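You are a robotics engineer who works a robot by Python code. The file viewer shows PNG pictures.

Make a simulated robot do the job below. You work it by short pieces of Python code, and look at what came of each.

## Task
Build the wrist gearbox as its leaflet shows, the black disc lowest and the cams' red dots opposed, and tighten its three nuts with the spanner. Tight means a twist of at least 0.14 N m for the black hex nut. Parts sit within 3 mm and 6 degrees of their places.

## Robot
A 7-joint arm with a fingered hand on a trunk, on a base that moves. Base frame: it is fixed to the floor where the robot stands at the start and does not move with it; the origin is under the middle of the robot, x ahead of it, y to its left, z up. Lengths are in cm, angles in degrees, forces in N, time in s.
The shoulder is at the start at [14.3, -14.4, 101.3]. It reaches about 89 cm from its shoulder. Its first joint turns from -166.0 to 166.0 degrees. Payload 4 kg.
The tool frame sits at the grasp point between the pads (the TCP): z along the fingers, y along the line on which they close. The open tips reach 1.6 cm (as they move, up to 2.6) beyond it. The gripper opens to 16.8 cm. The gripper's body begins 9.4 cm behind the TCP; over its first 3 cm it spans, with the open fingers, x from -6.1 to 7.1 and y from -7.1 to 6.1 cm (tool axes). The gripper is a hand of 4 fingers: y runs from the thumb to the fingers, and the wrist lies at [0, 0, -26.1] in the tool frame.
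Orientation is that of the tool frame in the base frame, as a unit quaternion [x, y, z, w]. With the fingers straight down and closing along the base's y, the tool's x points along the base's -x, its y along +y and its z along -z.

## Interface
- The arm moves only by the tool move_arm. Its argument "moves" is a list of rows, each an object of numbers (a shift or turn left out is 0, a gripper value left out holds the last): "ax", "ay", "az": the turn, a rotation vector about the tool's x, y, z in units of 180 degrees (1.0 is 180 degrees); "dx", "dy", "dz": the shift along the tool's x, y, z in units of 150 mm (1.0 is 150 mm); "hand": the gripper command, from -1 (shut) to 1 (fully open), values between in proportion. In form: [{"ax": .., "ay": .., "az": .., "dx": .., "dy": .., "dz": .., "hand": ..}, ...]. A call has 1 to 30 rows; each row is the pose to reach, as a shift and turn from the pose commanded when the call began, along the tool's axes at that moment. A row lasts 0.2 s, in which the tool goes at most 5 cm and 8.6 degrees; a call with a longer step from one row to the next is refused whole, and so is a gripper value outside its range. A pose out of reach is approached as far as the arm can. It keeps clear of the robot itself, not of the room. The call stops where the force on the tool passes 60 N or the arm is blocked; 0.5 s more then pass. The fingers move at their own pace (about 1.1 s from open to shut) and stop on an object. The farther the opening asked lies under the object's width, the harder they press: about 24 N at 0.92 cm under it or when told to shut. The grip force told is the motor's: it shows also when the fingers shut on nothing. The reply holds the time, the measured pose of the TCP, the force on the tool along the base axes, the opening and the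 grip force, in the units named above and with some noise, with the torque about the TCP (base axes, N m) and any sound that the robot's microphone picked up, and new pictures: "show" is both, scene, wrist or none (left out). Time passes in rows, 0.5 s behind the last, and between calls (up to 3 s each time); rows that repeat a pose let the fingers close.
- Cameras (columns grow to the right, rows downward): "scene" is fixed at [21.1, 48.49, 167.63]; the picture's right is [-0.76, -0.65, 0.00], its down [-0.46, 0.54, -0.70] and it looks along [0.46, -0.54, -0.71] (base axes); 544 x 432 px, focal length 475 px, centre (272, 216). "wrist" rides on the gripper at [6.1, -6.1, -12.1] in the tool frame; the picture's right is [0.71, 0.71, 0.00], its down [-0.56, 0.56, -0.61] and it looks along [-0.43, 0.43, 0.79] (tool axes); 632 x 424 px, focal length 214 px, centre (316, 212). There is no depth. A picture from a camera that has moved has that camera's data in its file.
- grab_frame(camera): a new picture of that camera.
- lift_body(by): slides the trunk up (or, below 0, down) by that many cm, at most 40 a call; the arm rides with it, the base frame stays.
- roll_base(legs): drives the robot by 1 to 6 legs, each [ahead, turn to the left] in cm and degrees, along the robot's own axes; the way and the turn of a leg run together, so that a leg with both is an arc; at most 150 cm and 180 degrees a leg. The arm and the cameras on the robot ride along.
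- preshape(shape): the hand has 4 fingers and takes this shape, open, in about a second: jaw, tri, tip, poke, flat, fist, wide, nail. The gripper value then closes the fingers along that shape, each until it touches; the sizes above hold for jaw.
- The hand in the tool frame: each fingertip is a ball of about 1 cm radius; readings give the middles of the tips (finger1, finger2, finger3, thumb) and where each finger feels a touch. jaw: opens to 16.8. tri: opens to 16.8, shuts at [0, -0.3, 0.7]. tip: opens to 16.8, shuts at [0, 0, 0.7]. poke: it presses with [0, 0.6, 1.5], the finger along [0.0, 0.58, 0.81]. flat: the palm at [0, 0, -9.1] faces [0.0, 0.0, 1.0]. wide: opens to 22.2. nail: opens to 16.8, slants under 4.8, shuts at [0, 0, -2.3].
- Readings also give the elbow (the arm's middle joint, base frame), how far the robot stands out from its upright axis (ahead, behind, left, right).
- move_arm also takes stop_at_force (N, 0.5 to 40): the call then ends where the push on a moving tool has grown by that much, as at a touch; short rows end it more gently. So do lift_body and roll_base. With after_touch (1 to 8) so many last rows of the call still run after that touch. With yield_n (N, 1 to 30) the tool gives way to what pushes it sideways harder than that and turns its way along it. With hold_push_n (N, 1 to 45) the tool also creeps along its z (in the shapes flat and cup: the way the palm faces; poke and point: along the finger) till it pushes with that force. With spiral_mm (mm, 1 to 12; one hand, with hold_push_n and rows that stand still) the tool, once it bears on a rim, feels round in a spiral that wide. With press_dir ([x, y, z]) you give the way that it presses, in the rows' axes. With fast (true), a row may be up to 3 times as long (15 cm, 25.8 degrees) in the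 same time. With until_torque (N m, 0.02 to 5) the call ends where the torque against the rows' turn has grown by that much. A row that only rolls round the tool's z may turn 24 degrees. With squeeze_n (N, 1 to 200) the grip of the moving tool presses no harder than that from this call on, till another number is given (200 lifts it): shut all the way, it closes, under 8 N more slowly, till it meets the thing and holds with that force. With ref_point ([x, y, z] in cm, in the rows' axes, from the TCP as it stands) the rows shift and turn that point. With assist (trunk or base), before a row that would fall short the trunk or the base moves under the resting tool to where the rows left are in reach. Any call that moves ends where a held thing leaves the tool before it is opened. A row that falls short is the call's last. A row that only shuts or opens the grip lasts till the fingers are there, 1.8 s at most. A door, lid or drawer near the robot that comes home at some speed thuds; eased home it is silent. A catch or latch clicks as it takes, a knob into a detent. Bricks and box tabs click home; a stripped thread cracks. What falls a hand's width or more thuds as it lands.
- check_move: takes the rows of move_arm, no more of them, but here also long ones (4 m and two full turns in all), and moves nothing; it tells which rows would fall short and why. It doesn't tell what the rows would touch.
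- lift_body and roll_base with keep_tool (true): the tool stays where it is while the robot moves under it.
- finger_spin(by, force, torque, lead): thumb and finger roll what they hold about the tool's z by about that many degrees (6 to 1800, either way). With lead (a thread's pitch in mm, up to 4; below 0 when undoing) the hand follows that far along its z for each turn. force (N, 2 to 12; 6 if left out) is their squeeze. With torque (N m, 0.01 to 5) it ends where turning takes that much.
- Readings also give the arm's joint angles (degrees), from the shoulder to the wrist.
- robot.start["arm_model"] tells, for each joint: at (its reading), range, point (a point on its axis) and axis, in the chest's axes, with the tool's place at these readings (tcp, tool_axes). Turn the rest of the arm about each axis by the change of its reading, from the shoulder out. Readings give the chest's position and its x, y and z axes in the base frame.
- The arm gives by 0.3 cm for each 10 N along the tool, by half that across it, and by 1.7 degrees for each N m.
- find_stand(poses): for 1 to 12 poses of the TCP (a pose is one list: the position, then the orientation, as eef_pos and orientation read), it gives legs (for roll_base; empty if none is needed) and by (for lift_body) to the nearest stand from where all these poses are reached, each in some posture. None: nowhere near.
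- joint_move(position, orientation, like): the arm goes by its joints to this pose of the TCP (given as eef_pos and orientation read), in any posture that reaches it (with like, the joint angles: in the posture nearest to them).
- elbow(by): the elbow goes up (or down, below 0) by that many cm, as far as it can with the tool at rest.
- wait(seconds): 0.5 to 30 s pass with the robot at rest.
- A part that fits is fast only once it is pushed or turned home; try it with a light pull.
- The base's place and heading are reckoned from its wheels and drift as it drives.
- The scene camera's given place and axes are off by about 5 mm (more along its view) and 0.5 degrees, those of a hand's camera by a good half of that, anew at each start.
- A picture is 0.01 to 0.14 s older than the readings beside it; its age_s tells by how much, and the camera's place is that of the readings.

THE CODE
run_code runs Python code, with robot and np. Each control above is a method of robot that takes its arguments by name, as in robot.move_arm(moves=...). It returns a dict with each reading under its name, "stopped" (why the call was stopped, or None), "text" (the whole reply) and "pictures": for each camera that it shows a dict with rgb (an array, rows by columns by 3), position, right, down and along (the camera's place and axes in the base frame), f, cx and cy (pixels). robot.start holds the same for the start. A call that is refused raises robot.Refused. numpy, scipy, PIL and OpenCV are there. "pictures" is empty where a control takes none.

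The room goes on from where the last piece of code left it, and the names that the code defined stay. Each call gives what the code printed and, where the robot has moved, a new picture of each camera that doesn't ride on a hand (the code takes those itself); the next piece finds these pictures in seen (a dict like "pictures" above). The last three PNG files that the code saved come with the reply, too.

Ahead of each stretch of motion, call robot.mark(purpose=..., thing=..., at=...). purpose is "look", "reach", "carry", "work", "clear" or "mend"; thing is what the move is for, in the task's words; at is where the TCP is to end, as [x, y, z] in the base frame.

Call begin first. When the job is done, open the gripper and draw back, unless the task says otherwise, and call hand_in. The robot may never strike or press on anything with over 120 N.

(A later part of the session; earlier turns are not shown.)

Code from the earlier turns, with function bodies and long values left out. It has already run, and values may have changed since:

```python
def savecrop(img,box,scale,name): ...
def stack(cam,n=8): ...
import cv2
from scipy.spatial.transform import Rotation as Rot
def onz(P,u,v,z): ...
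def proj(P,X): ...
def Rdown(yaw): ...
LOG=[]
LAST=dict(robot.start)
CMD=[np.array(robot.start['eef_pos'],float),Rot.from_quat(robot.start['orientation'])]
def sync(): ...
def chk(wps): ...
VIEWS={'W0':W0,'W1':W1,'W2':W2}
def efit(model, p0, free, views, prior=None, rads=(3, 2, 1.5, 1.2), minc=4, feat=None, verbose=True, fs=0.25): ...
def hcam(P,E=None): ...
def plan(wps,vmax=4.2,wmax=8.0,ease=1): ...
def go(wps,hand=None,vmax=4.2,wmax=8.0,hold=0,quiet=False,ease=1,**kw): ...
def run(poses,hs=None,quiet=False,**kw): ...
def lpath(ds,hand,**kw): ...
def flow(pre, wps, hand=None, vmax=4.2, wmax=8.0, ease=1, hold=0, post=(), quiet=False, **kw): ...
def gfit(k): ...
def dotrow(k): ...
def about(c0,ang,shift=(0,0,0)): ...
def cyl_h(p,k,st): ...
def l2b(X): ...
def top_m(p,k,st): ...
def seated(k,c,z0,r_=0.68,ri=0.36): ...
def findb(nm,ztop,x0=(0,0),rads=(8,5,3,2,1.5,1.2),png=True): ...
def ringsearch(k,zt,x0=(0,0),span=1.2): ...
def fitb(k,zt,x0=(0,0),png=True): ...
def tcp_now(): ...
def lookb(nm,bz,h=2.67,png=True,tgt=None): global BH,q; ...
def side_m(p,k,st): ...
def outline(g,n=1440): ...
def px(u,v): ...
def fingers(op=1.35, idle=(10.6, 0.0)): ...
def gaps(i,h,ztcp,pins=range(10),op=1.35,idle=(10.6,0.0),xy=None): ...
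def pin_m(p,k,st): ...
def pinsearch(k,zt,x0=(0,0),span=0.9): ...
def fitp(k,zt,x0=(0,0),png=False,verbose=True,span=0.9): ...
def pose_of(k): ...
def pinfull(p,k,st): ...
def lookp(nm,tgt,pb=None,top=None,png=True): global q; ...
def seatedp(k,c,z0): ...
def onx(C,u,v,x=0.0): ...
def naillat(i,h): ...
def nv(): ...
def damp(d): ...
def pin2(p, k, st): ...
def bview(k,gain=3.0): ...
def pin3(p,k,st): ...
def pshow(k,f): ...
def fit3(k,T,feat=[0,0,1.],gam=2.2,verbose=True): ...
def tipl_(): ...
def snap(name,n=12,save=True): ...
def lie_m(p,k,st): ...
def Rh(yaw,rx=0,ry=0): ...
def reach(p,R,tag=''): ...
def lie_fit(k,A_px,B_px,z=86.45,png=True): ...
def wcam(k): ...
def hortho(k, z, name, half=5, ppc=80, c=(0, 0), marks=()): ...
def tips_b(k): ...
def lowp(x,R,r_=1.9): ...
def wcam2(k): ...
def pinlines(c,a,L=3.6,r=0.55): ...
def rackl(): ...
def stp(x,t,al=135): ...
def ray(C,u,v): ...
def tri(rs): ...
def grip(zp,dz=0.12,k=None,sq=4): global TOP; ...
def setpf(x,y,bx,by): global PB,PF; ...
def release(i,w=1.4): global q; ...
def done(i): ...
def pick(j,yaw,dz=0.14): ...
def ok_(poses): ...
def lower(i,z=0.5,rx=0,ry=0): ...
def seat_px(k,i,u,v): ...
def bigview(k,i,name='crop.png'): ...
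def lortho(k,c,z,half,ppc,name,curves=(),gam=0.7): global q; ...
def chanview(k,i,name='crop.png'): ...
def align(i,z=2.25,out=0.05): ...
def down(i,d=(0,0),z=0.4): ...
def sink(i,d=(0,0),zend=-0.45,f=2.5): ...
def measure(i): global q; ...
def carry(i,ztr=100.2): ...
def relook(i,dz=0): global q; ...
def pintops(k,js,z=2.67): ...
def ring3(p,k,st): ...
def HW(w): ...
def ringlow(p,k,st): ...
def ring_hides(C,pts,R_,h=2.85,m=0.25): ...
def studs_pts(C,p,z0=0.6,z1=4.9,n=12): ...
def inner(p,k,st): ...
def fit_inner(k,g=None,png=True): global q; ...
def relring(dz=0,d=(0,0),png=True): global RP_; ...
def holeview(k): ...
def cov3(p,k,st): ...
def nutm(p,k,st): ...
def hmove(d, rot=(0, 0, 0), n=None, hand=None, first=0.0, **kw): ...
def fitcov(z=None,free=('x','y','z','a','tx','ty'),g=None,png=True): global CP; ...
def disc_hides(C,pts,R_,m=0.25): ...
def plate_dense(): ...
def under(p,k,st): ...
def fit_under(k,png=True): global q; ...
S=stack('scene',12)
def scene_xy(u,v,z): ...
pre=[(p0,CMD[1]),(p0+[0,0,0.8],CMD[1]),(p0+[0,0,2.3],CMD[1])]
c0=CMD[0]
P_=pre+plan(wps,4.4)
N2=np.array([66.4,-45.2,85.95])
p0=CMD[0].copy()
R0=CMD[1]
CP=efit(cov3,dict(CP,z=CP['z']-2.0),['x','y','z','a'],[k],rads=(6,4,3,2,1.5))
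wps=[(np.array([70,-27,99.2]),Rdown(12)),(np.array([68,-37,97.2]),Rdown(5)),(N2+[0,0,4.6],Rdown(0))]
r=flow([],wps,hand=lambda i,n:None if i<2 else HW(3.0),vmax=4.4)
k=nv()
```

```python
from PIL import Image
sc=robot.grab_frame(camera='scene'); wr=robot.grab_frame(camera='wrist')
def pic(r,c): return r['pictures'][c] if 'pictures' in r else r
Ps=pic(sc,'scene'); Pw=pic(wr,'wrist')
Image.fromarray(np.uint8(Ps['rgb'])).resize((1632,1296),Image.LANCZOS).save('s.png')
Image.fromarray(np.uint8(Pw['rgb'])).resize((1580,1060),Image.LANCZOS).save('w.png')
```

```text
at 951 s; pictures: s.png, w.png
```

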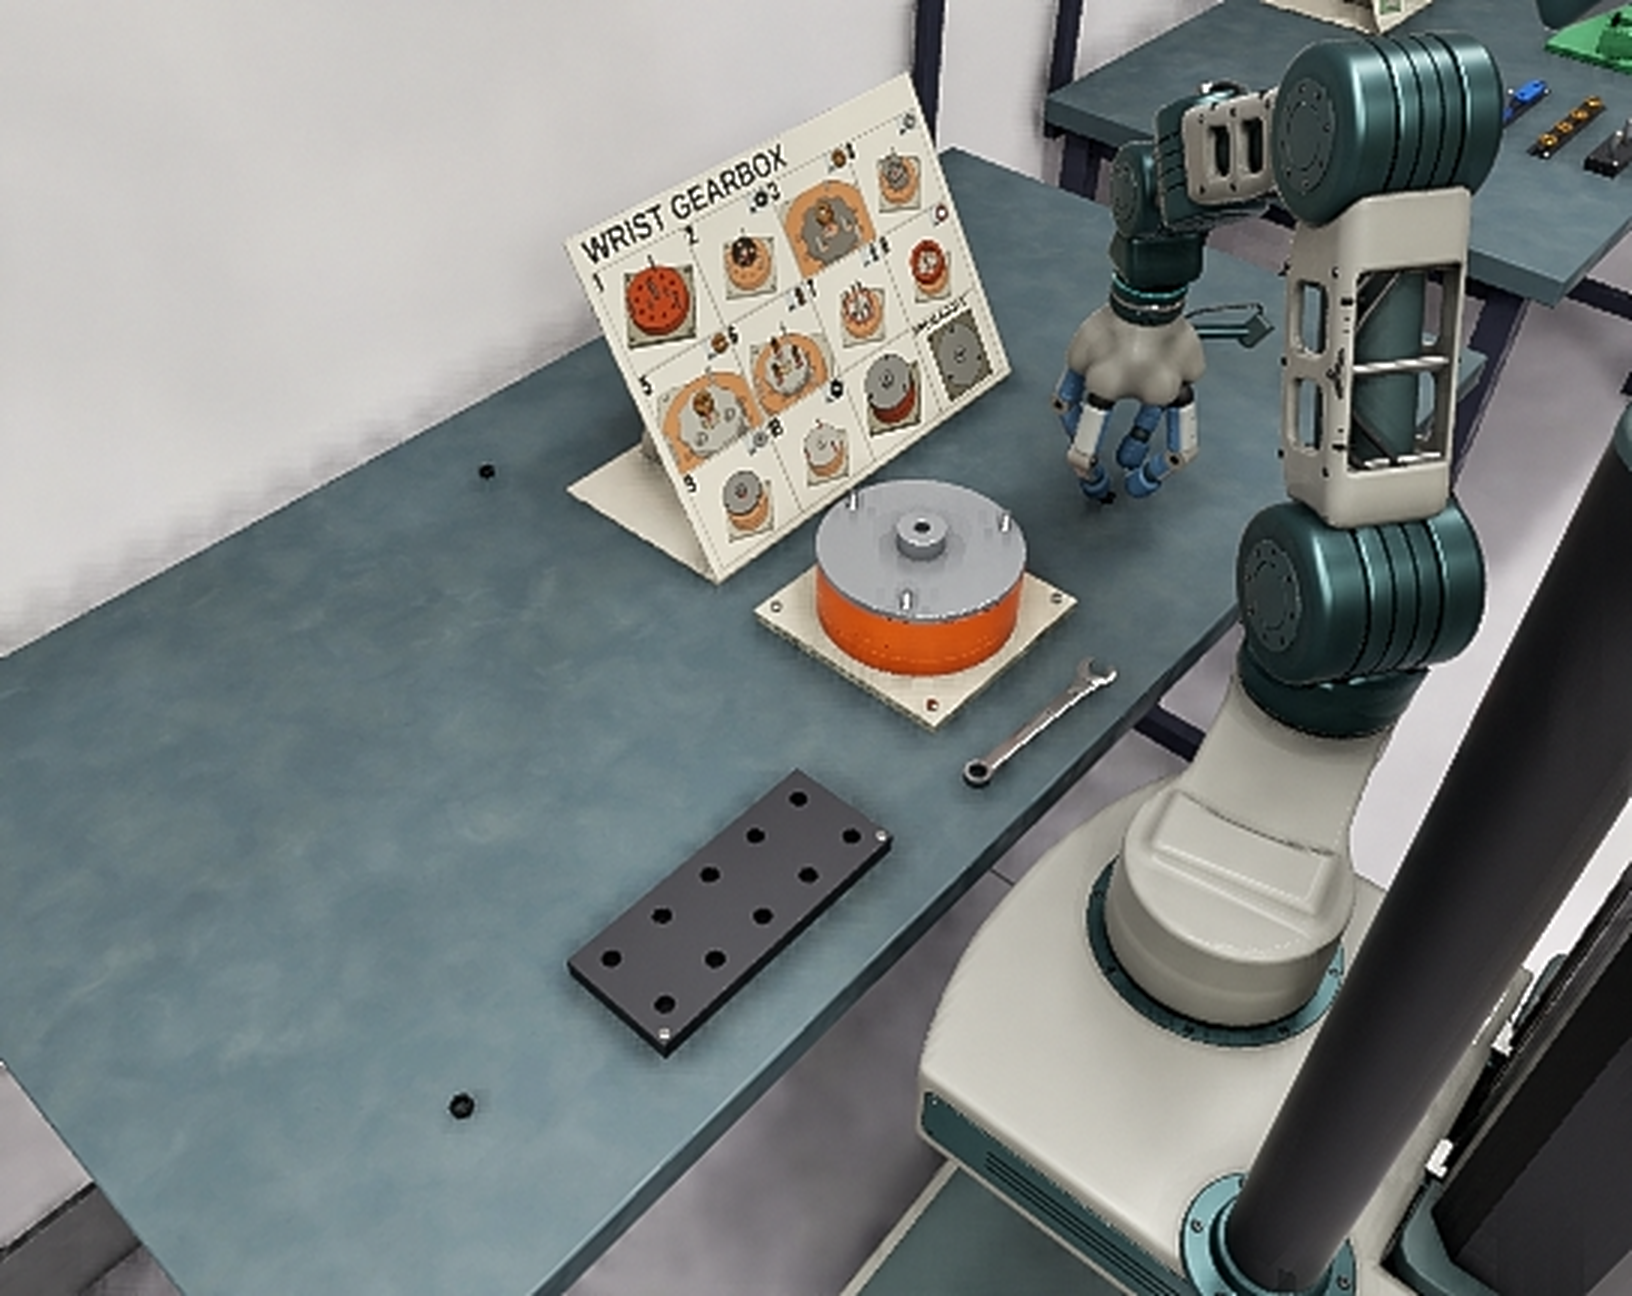

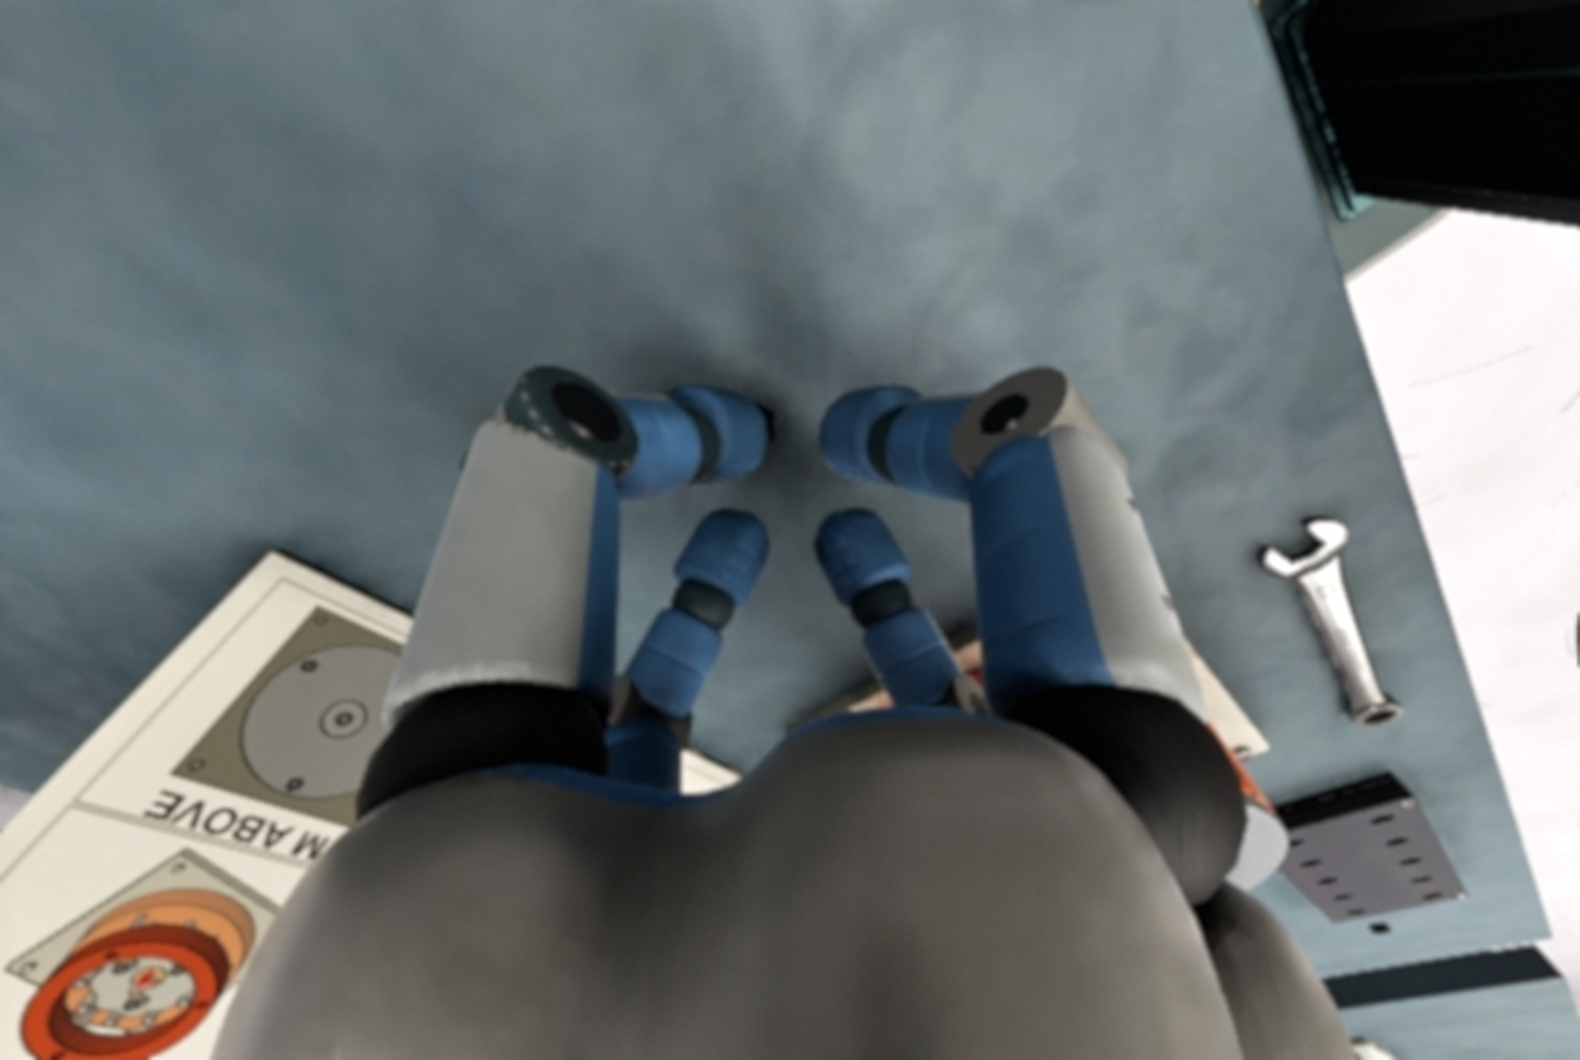

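```python
robot.mark(purpose='reach', thing='black hex nut', at=[67.4,-46.0,87.8])
print(CMD)
r=go([(np.array([67.4,-46.0,89.0]),Rdown(0))],hand=HW(3.7),vmax=1.0)
k=nv(); print(k)
P=VIEWS[k]
print(type(P), P.keys() if hasattr(P,'keys') else len(P))
```

```text
[array([ 66.4 , -45.2 ,  90.55]), Rotation.from_matrix(array([[-1., -0.,  0.],
                            [-0.,  1.,  0.],
                            [-0.,  0., -1.]]))]
t 951.9 pos [67.49, -45.98, 89.15] yaw 0.1 tilt 0.5 F [0.3, -0.9, -0.3] T [0.01, 0.03, 0.01] w 3.82 ff 0.0 stop None q [79.1, -40.1, 20.9, 110.7, 0.3, 48.0, -127.6]
    joints allow a turn about the tool's z of: [320.0, -50.0]
    stops so far: 2, the hardest at 87 N
W480
Traceback (most recent call last):
  File "code574", line 6, in <module>
    P=VIEWS[k]
      ~~~~~^^^
KeyError: 'W480'
at 952 s; pictures: scene
```

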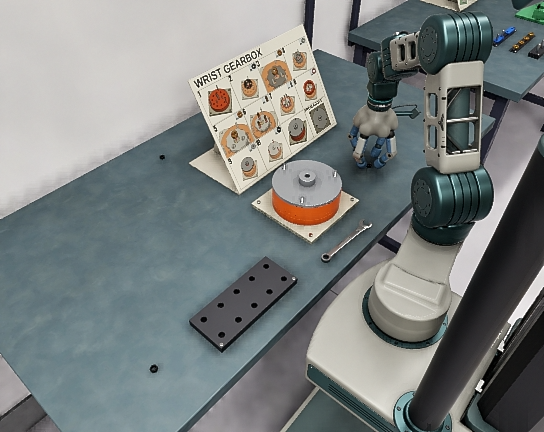

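```python
snap(k,save=False)
P=VIEWS[k]
print(type(P), list(P.keys()))
savecrop(P['rgb'],(266,140,366,225),10,'crop.png')
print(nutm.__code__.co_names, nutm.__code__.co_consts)
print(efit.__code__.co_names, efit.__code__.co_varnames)
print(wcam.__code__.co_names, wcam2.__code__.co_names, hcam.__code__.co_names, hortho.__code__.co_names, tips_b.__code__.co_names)
```

```text
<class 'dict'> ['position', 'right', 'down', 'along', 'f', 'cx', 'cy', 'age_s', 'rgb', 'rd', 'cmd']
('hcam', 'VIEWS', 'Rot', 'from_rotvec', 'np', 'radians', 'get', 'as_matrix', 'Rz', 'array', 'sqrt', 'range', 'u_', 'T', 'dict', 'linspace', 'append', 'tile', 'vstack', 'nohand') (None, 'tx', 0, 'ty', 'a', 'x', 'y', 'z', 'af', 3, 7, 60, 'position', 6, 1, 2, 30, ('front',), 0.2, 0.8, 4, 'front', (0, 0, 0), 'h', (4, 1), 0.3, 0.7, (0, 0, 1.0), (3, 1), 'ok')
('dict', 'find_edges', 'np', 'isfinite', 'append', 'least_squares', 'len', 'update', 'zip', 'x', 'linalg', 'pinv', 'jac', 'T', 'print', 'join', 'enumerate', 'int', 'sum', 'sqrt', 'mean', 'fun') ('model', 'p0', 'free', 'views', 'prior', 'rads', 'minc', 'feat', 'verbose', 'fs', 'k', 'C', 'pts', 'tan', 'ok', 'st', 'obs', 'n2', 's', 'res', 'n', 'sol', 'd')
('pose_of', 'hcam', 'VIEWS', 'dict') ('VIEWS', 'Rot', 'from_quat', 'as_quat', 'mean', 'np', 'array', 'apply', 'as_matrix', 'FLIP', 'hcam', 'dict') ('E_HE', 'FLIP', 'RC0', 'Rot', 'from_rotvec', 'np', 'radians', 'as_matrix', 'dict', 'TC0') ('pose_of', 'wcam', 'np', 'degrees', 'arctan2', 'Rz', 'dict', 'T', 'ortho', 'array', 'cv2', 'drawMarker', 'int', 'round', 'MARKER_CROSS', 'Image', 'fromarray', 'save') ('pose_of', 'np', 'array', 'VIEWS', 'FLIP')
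at 952 s; pictures: crop.png
```

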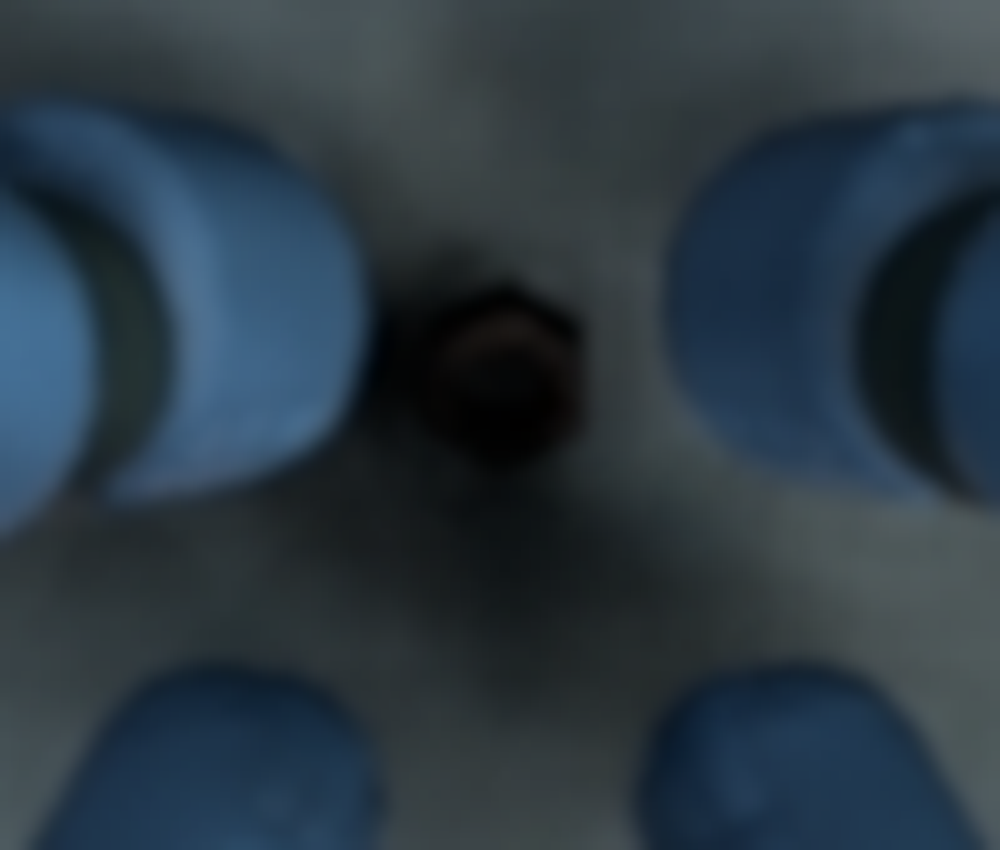

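```python
def nshow(k,f,half=24,name='crop.png',gam=0.55,sc=20):
    P=VIEWS[k]; C=hcam(P)
    c=proj(C,np.array([[f['x'],f['y'],f['z']+0.3]]))[0]
    u0,v0=int(c[0])-half,int(c[1])-half
    im=np.clip(P['rgb'][v0:v0+2*half,u0:u0+2*half].astype(float)/255,0,1)**gam
    im=im/im.max()*255
    im=cv2.resize(im,None,fx=sc,fy=sc,interpolation=cv2.INTER_CUBIC).clip(0,255).astype(np.uint8)
    Rm_=Rot.from_rotvec(np.radians([f.get('tx',0),f.get('ty',0),0])).as_matrix()
    for zz,col in ((0,(255,255,0)),(f['h'],(0,255,0))):
        pts=np.array([[f['af']/np.sqrt(3)*np.cos(np.radians(f['a']+60*i)),f['af']/np.sqrt(3)*np.sin(np.radians(f['a']+60*i)),zz] for i in range(6)])@Rm_.T+[f['x'],f['y'],f['z']]
        uv=proj(C,pts)
        for a in uv:
            cv2.circle(im,(int((a[0]-u0+0.5)*sc),int((a[1]-v0+0.5)*sc)),3,col,-1)
    Image.fromarray(im).save(name)
C=hcam(P); print({a:np.round(C[a],3) for a in ('position','along')})
zb=85.95-tcp_now()[2] if np.ndim(tcp_now()[0])==0 else 85.95-tcp_now()[0][2]
print(zb, onz(C,316,178,zb+0.3))
g=onz(C,316,178,zb+0.3)
f=efit(nutm,dict(x=g[0],y=g[1],z=zb,a=-45,af=1.2,h=0.55),('x','y','a','af','h'),[k],rads=(2.5,2,1.5,1.2),minc=2)
nshow(k,f)
```

```text
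{'position': array([-6.1, -6.1, 12.1]), 'along': array([ 0.43,  0.43, -0.79])}
-3.1850000000000023 [-0.27 -0.27 -2.89]
x=-0.305(0.025) y=-0.263(0.014) a=-18.423(2.066) af=1.245(0.041) h=0.593(0.083) | n [23] rms 0.12
at 952 s; pictures: crop.png
```

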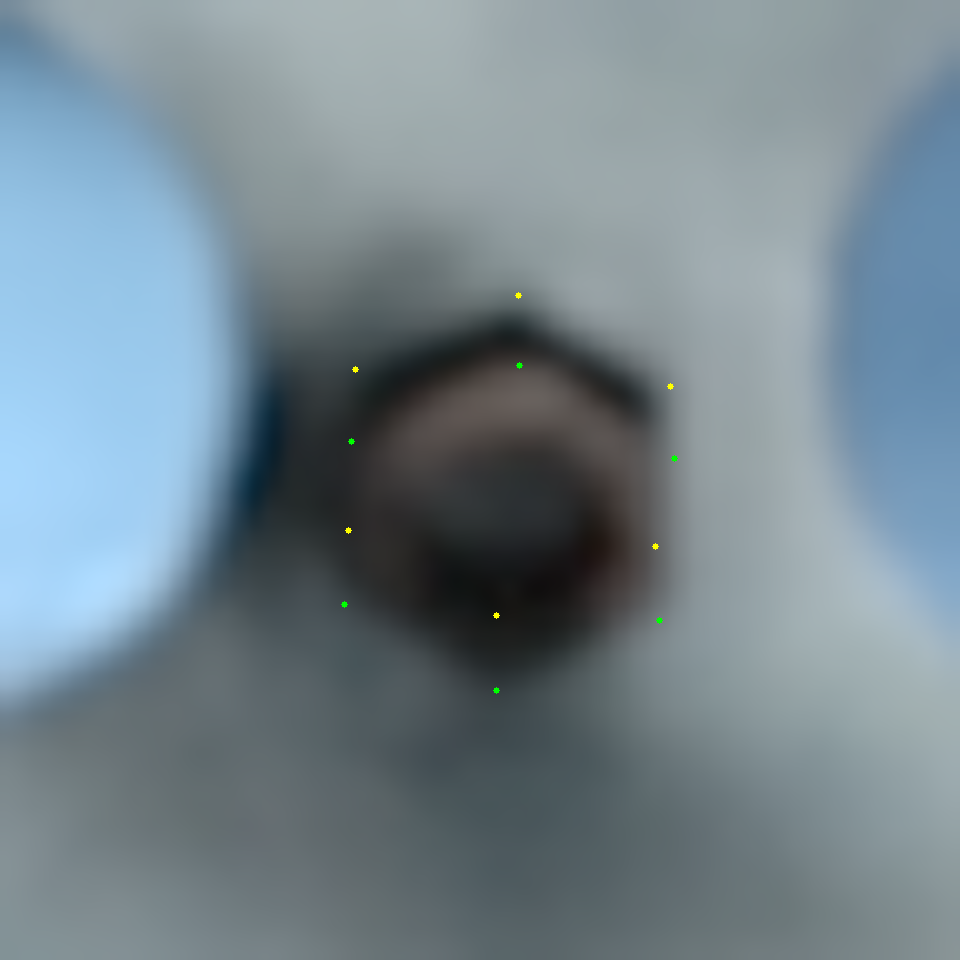

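```python
pn=np.array([67.49-0.305-0.05,-45.98-0.263,0])
print(HW(1.25),HW(3.7))
r=go([(np.array([pn[0],pn[1],88.3]),Rdown(0)),(np.array([pn[0],pn[1],87.8]),Rdown(0))],hand=HW(1.25),vmax=0.35,hold=1)
k=nv(); snap(k,save=False); P=VIEWS[k]
savecrop(P['rgb'],(266,150,366,235),10,'crop.png'); print(LAST['text'])
```

```text
-0.8873873873873874 -0.6666666666666666
t 953.6 pos [67.21, -46.06, 88.07] yaw 0.1 tilt 0.5 F [0.0, 0.3, 0.7] T [0.01, -0.02, -0.01] w 1.55 ff 10.9 stop None q [79.4, -39.9, 22.2, 111.3, 0.3, 46.1, -128.0]
    joints allow a turn about the tool's z of: [320.0, -50.0]
    stops so far: 2, the hardest at 87 N
t: 953.6
eef_pos: [67.21, -46.06, 88.07]
orientation: [-0.001, 1.0, -0.004, 0.002]
ft_force: [0.0, 0.3, 0.7]
ft_torque: [0.01, -0.02, -0.01]
grip_width: 1.55
finger_force: 10.9
shape: wide
fingertips: [[1.01, -0.02, 0.26], [-0.05, 1.13, 0.38], [-0.99, -0.06, 0.26], [0.03, -1.15, 0.41]]
joint angles: [79.4, -39.9, 22.2, 111.3, 0.3, 46.1, -128.0]
elbow: [48.72, -31.67, 131.34]
joints allow a turn about the tool's z of: [320.0, -50.0]
trunk travel left (down, up): [-56.8, 2.2]
robot x, y, heading: [28.71, -7.7, 1.8]
stands out: [43.8, 26.3, 26.7, 47.8]
chest position: [28.77, -7.5, 108.34]
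chest axes: [[0.9996, 0.0299, 0.0], [-0.0299, 0.9996, 0.0002], [0.0001, -0.0001, 1.0]]
stops so far: 2, the hardest at 87 N
at 954 s; pictures: scene, crop.png
```

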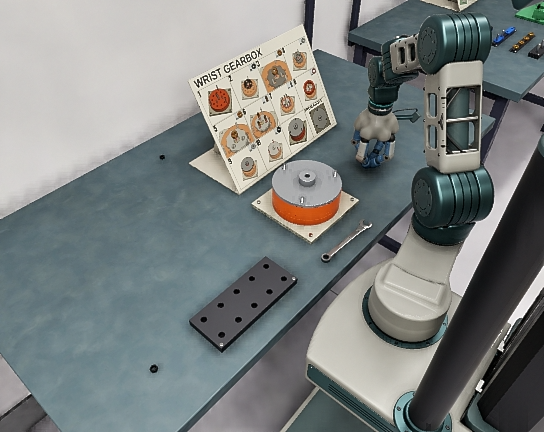

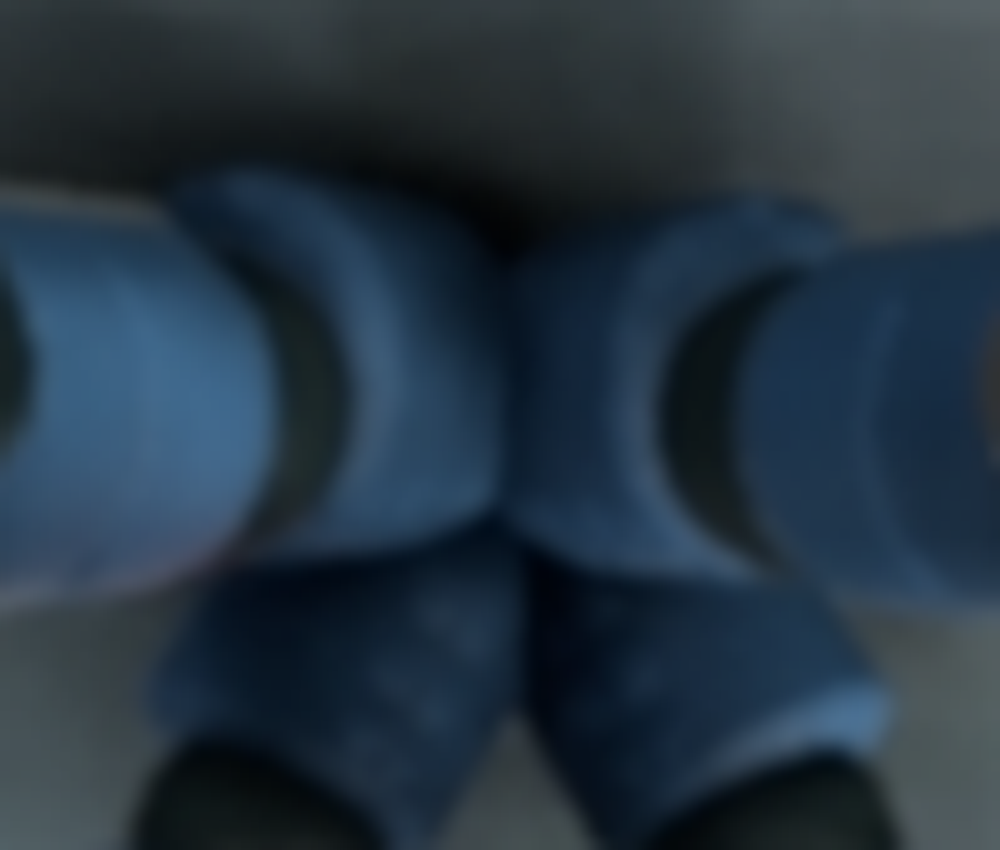

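```python
print(VIEWS['W480']['rd']['fingertips'], VIEWS['W480']['rd']['grip_width'], VIEWS['W480']['rd']['eef_pos'])
print(type(LOG), len(LOG))
seen_=set()
for kk,Pv in VIEWS.items():
    rd=Pv.get('rd')
    if rd and rd.get('shape')=='wide':
        print(kk, rd['grip_width'], rd['finger_force'], rd['fingertips'])
```

```text
[[2.82, 0.02, 0.59], [0.04, 2.9, 0.71], [-2.87, -0.03, 0.7], [-0.01, -2.81, 0.63]] 3.82 [67.49, -45.98, 89.15]
<class 'list'> 534
W459 22.11 0.0 [[12.19, -0.07, -1.11], [-0.02, 12.09, -0.98], [-12.13, -0.01, -1.16], [0.02, -12.13, -0.96]]
W460 18.2 0.1 [[10.03, 0.03, 0.34], [-0.02, 9.95, 0.27], [-10.02, 0.01, 0.31], [0.04, -10.07, 0.27]]
W461 16.58 14.8 [[9.19, -0.01, 0.73], [0.01, 9.21, 0.69], [-9.29, 0.06, 0.65], [0.07, -9.28, 0.61]]
W462 16.58 14.8 [[9.19, -0.01, 0.73], [0.01, 9.21, 0.69], [-9.29, 0.06, 0.65], [0.07, -9.28, 0.61]]
W463 16.57 15.2 [[9.19, -0.01, 0.73], [0.01, 9.01, 0.7], [-9.29, 0.06, 0.65], [0.07, -9.28, 0.61]]
W464 16.61 15.2 [[9.19, -0.01, 0.73], [0.01, 9.01, 0.7], [-9.29, 0.06, 0.65], [0.07, -9.28, 0.61]]
W465 16.61 14.6 [[9.19, -0.01, 0.73], [0.01, 9.01, 0.7], [-9.29, 0.06, 0.65], [-0.01, -9.35, 0.68]]
W466 16.65 14.2 [[9.19, -0.01, 0.73], [0.01, 9.01, 0.7], [-9.29, 0.06, 0.65], [-0.01, -9.35, 0.68]]
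W467 16.66 15.0 [[9.19, -0.01, 0.73], [0.01, 9.01, 0.7], [-9.29, 0.06, 0.65], [-0.01, -9.35, 0.68]]
W468 16.73 15.1 [[9.19, -0.01, 0.73], [0.01, 9.01, 0.7], [-9.29, 0.06, 0.65], [-0.01, -9.43, 0.74]]
W469 16.55 14.6 [[8.76, -0.01, 0.77], [-0.01, 8.39, 1.03], [-8.55, 0.0, 0.89], [0.06, -9.11, 0.7]]
W470 18.33 0.1 [[10.21, -0.02, 0.12], [0.06, 10.19, 0.15], [-10.16, -0.02, 0.14], [-0.05, -10.21, 0.18]]
W471 6.89 0.1 [[4.44, 0.02, 0.69], [0.06, 4.39, 0.72], [-4.31, 0.02, 0.72], [0.05, -4.4, 0.71]]
W472 5.91 0.1 [[3.94, -0.03, 0.73], [0.08, 3.95, 0.72], [-4.0, -0.04, 0.78], [-0.04, -3.94, 0.65]]
W473 3.54 15.1 [[2.79, 0.08, 0.63], [-0.05, 2.59, 0.62], [-2.45, -0.03, 0.57], [-0.01, -2.63, 0.55]]
W474 3.54 15.2 [[2.73, -0.02, 0.6], [-0.05, 2.59, 0.62], [-2.45, -0.03, 0.57], [0.04, -2.47, 0.58]]
W475 3.53 15.3 [[2.73, -0.02, 0.6], [-0.05, 2.59, 0.62], [-2.45, -0.03, 0.57], [-0.03, -2.55, 0.54]]
W476 3.58 14.7 [[2.73, -0.02, 0.6], [-0.05, 2.59, 0.62], [-2.45, -0.03, 0.57], [-0.03, -2.55, 0.54]]
W477 3.59 14.6 [[2.81, -0.06, 0.59], [-0.05, 2.59, 0.62], [-2.45, -0.03, 0.57], [-0.03, -2.55, 0.54]]
W478 5.72 0.0 [[3.74, 0.01, 0.63], [0.02, 3.7, 0.61], [-3.66, 0.01, 0.62], [0.01, -3.64, 0.63]]
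W479 3.04 0.0 [[2.34, 0.03, 0.58], [-0.04, 2.45, 0.73], [-2.43, 0.09, 0.54], [0.05, -2.33, 0.55]]
W480 3.82 0.0 [[2.82, 0.02, 0.59], [0.04, 2.9, 0.71], [-2.87, -0.03, 0.7], [-0.01, -2.81, 0.63]]
W481 1.55 10.9 [[1.01, -0.02, 0.26], [-0.05, 1.13, 0.38], [-0.99, -0.06, 0.26], [0.03, -1.15, 0.41]]
at 954 s; pictures: none, as the robot has not moved
```

```python
robot.mark(purpose='reach', thing='black hex nut', at=[67.15,-46.2,87.7])
p0=CMD[0].copy()
poses=[(p0+[0,0,0],Rdown(0)),(p0+[0,-0.04,-0.0],Rdown(0)),(p0+[0,-0.08,-0.1],Rdown(0)),(p0+[0,-0.1,-0.2],Rdown(0))]
r=run(poses,hs=[HW(1.9)]*4)
k=nv(); snap(k,save=False); P=VIEWS[k]
savecrop(P['rgb'],(266,150,366,235),10,'crop.png'); print(LAST['fingertips'], LAST['text'][:400])
```

```text
t 954.7 pos [67.38, -46.18, 87.93] yaw -0.0 tilt 0.3 F [-0.2, -0.3, -0.1] T [-0.02, -0.02, -0.03] w 1.82 ff 0.0 stop None q [79.3, -39.8, 22.7, 111.1, 0.3, 45.9, -128.1]
    joints allow a turn about the tool's z of: [320.0, -50.0]
    stops so far: 2, the hardest at 87 N
   tips [[1.85, 0.04, 0.67], [-0.08, 1.78, 0.68], [-1.87, 0.01, 0.52], [0.08, -1.78, 0.72]]
[[1.85, 0.04, 0.67], [-0.08, 1.78, 0.68], [-1.87, 0.01, 0.52], [0.08, -1.78, 0.72]] t: 954.7
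eef_pos: [67.38, -46.18, 87.93]
orientation: [0.0, 1.0, -0.002, 0.002]
ft_force: [-0.2, -0.3, -0.1]
ft_torque: [-0.02, -0.02, -0.03]
grip_width: 1.82
finger_force: 0.0
shape: wide
fingertips: [[1.85, 0.04, 0.67], [-0.08, 1.78, 0.68], [-1.87, 0.01, 0.52], [0.08, -1.78, 0.72]]
joint angles: [79.3, -39.8, 22.7, 111.1, 0.3, 45.9, -128.1]
elbow: [48.96, -31.7, 131.23]
joints allow a turn about
at 955 s; pictures: scene, crop.png
```

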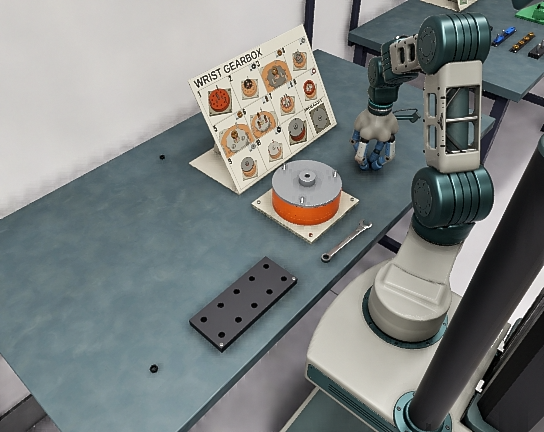

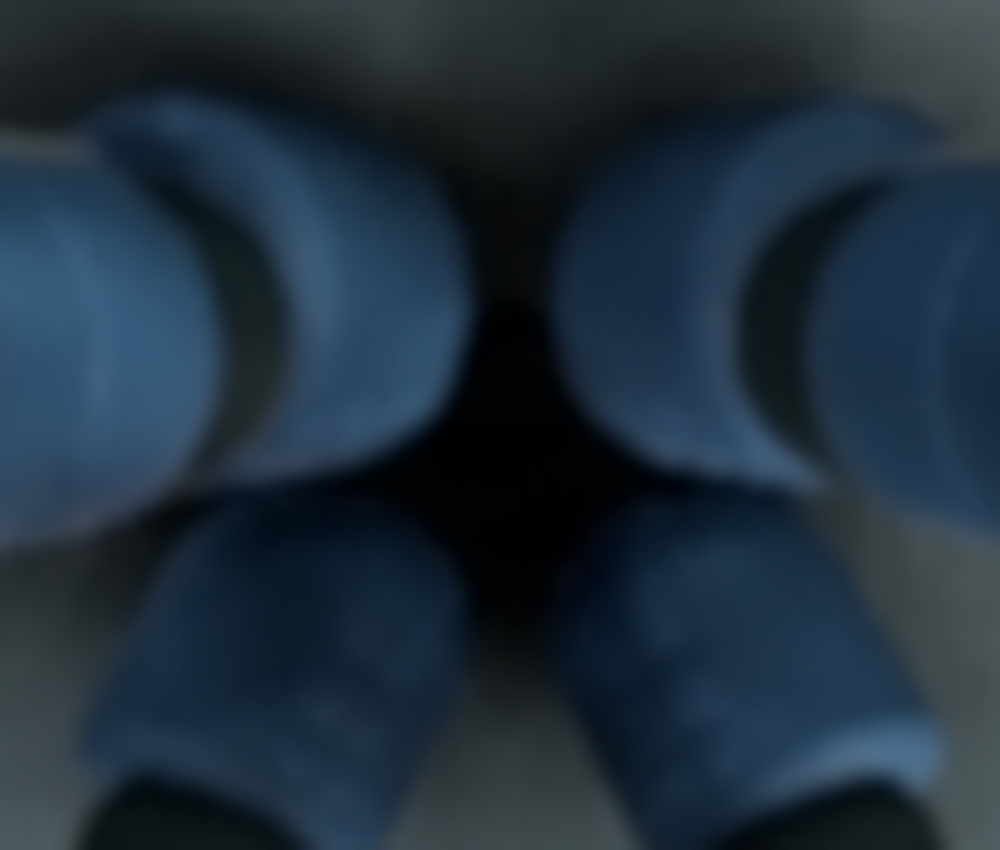

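```python
def gcrop(k,box,sc=12,gam=0.45,name='crop.png',top=None):
    im=VIEWS[k]['rgb'][box[1]:box[3],box[0]:box[2]].astype(float)
    top=top or im.max()
    im=np.clip(im/top,0,1)**gam*255
    im=cv2.resize(im,None,fx=sc,fy=sc,interpolation=cv2.INTER_CUBIC).clip(0,255).astype(np.uint8)
    Image.fromarray(im).save(name)
snap(k,n=30,save=False)
gcrop(k,(286,160,346,220),16,0.5,top=40)
print(proj(hcam(VIEWS[k]),np.array([[-0.2,-0.06,85.95-87.93],[-0.2,-0.06,86.55-87.93]])))
```

```text
[[316.8  185.61]
 [316.84 189.81]]
at 955 s; pictures: crop.png
```

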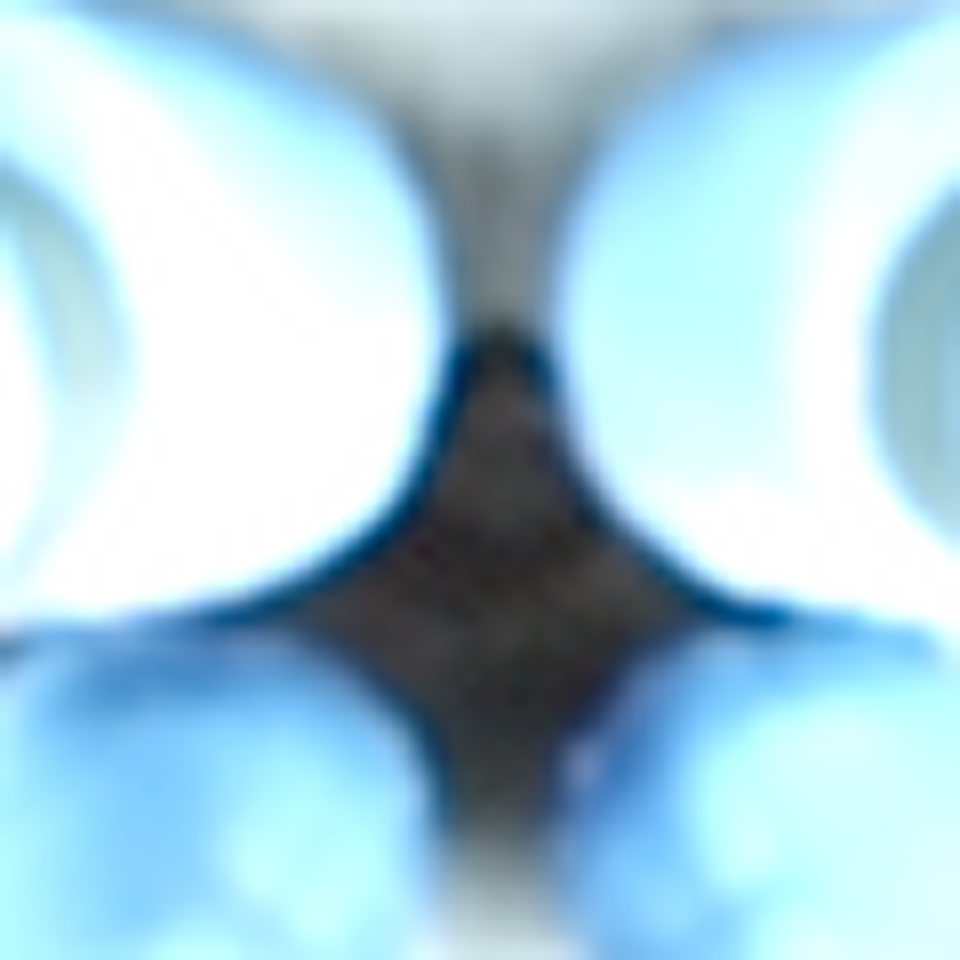

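```python
robot.mark(purpose='carry', thing='black hex nut', at=[57.2,-45.2,87.75])
p0=CMD[0].copy()
ss=[0,0,0,0.03,0.09,0.18,0.29,0.40,0.51,0.62,0.73,0.84,0.93,0.98,1,1]
d=np.array([57.0,-45.2,0])-[p0[0],p0[1],0]
poses=[(p0+d*s,Rdown(0)) for s in ss]
r=run(poses,hs=[HW(1.9)]*len(poses),hold_push_n=2)
k=nv(); snap(k,n=20,save=False); gcrop(k,(286,160,346,220),16,0.5,top=60); print(LAST['text'])
```

```text
t 958.1 pos [57.13, -45.21, 87.81] yaw -0.0 tilt 0.3 F [1.4, 0.4, 2.8] T [0.08, 0.02, -0.03] w 1.95 ff 0.1 stop None q [88.7, -42.7, 11.5, 128.2, 0.1, 40.0, -134.5]
    touch: [[1.95, 0.35, 1.82], [0.17, 1.97, 1.84], -, -]
    joints allow a turn about the tool's z of: [330.0, -40.0]
    stops so far: 2, the hardest at 87 N
   tips [[1.99, -0.02, 0.72], [-0.01, 1.88, 0.64], [-1.87, 0.01, 0.52], [-0.08, -1.93, 0.74]]
t: 958.1
eef_pos: [57.13, -45.21, 87.81]
orientation: [0.0, 1.0, -0.002, 0.002]
ft_force: [1.4, 0.4, 2.8]
ft_torque: [0.08, 0.02, -0.03]
grip_width: 1.95
finger_force: 0.1
shape: wide
fingertips: [[1.99, -0.02, 0.72], [-0.01, 1.88, 0.64], [-1.87, 0.01, 0.52], [-0.08, -1.93, 0.74]]
touch: [[1.95, 0.35, 1.82], [0.17, 1.97, 1.84], -, -]
joint angles: [88.7, -42.7, 11.5, 128.2, 0.1, 40.0, -134.5]
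elbow: [41.66, -29.94, 133.44]
joints allow a turn about the tool's z of: [330.0, -40.0]
trunk travel left (down, up): [-56.8, 2.2]
robot x, y, heading: [28.71, -7.7, 1.8]
stands out: [34.2, 26.3, 26.7, 46.5]
chest position: [28.75, -7.47, 108.34]
chest axes: [[0.9996, 0.0298, 0.0001], [-0.0298, 0.9996, -0.0001], [-0.0001, 0.0001, 1.0]]
stops so far: 2, the hardest at 87 N
at 958 s; pictures: scene, crop.png
```

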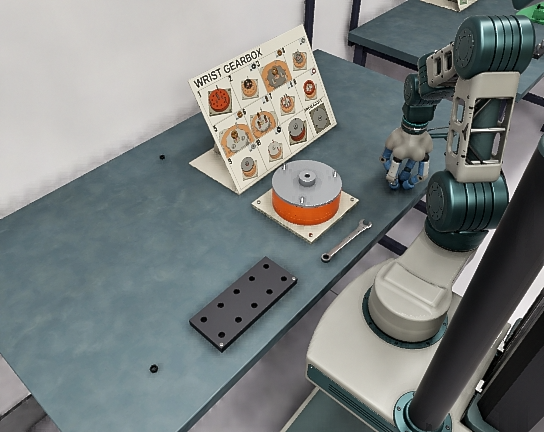

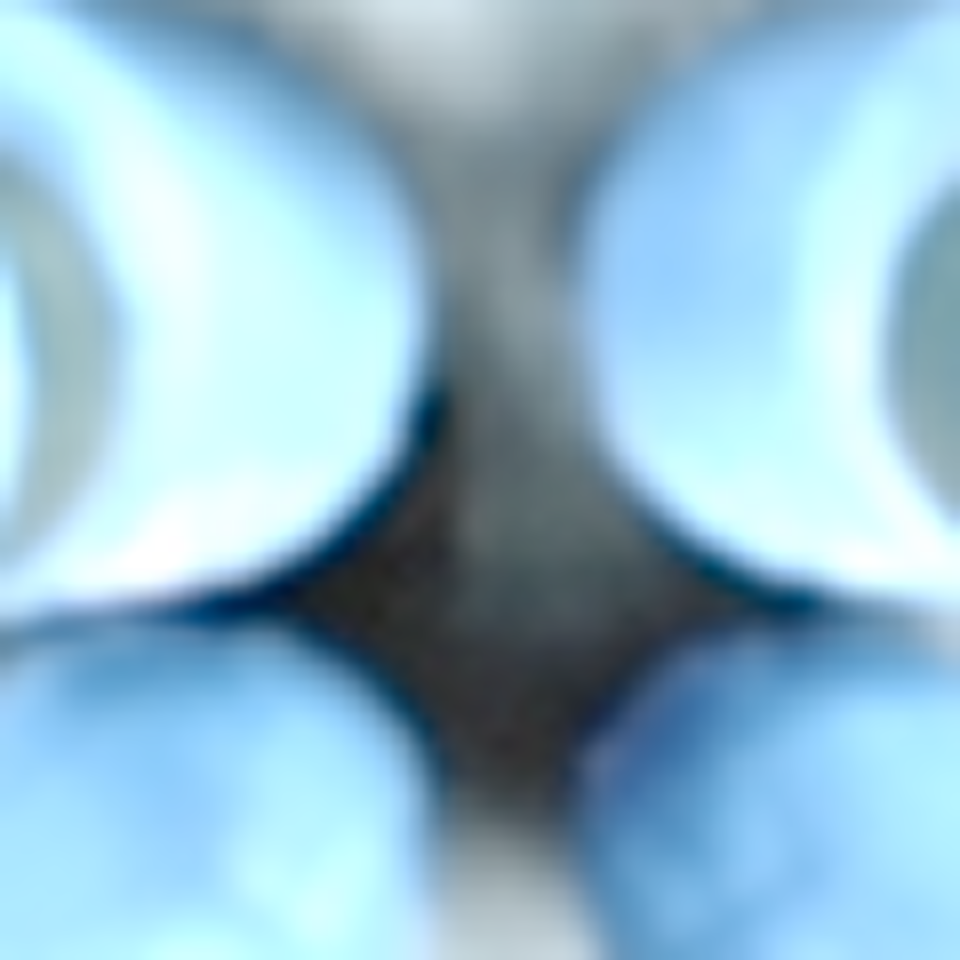

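```python
sync(); print(CMD[0])
print(Rh(0,0,-13).apply([1,0,0]), Rh(0,0,-13).apply([0,0,1]))
for yw in (-30,0,30):
    print(yw, ok_([(np.array([57.5,-45.6,93]),Rh(yw,0,-13)),(np.array([57.5,-45.6,84.7]),Rh(yw,0,-13))]))
```

```text
[ 57.13 -45.21  87.81]
[-0.97  0.   -0.22] [ 0.22  0.   -0.97]
-30 True
0 True
30 True
at 958 s; pictures: scene
```

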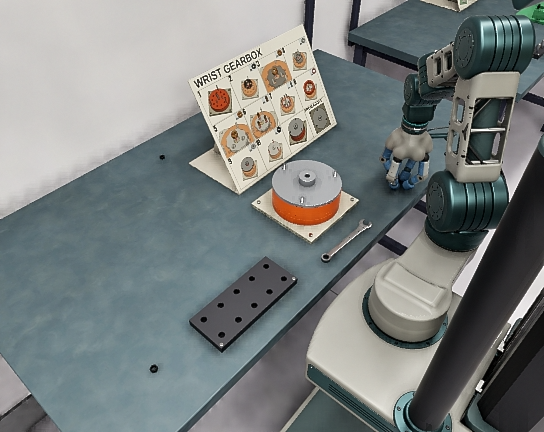

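```python
robot.mark(purpose='reach', thing='black hex nut', at=[57.5,-45.6,84.8])
p0=CMD[0].copy()
pre=[(p0+[0,0,0.1],Rdown(0)),(p0+[0,0,0.6],Rdown(0)),(p0+[0,0,1.6],Rh(0,0,-2)),(p0+[0,0,3.0],Rh(0,0,-6)),(p0+[0,0,4.4],Rh(0,0,-10.5)),(p0+[0,0,5.2],Rh(0,0,-13))]
r=run(pre,hs=[HW(3.5),HW(4.5),HW(6),HW(8),HW(10),HW(12)])
k=nv(); snap(k,n=16,save=False); P=VIEWS[k]
Image.fromarray(np.uint8(P['rgb'].clip(0,255))).resize((1264,848),Image.LANCZOS).save('w.png')
```

```text
t 959.9 pos [57.05, -45.11, 93.05] yaw -0.0 tilt 12.9 F [-0.2, -0.4, -0.9] T [0.01, 0.0, 0.01] w 12.1 ff 0.1 stop None q [95.9, -40.8, 0.6, 131.1, -13.3, 39.7, -134.2]
    joints allow a turn about the tool's z of: [330.0, -40.0]
    stops so far: 2, the hardest at 87 N
   tips [[6.86, -0.03, 0.67], [-0.01, 6.86, 0.69], [-6.82, -0.02, 0.69], [-0.01, -7.03, 0.68]]
at 960 s; pictures: scene, w.png
```

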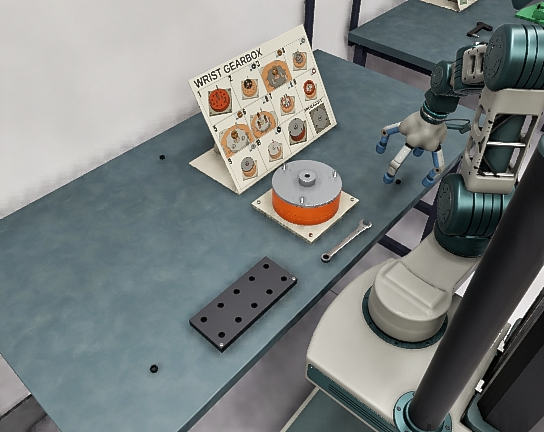

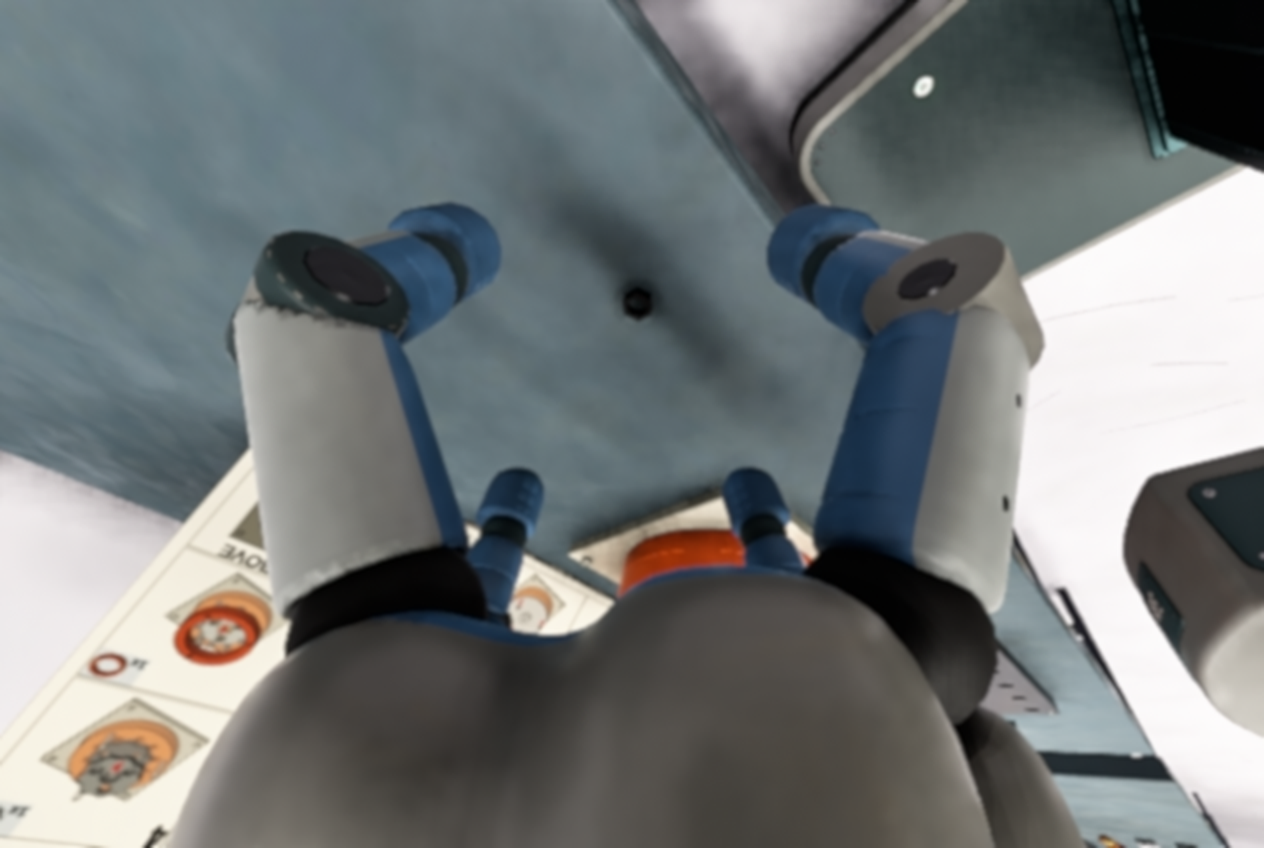

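```python
st={}
out=nutm(dict(x=0,y=0,z=-5,a=0,af=1.2,h=0.6),k,st)
print(type(out),len(out),[getattr(o,'shape',type(o)) for o in out], st.keys())
print(type(wcam(k)), np.round(wcam(k)['position'],2), pose_of(k))
```

```text
Traceback (most recent call last):
  File "code584", line 3, in <module>
    out=nutm(dict(x=0,y=0,z=-5,a=0,af=1.2,h=0.6),k,st)
  File "code561", line 9, in nutm
    P_.append(e+([0,0,0] if st['front'][j] else [0,0,p['h']])); T_.append(np.tile((V[j+1]-V[j])/R_,(4,1)))
                            ~~^^^^^^^^^
KeyError: 'front'
at 960 s; pictures: none, as the robot has not moved
```

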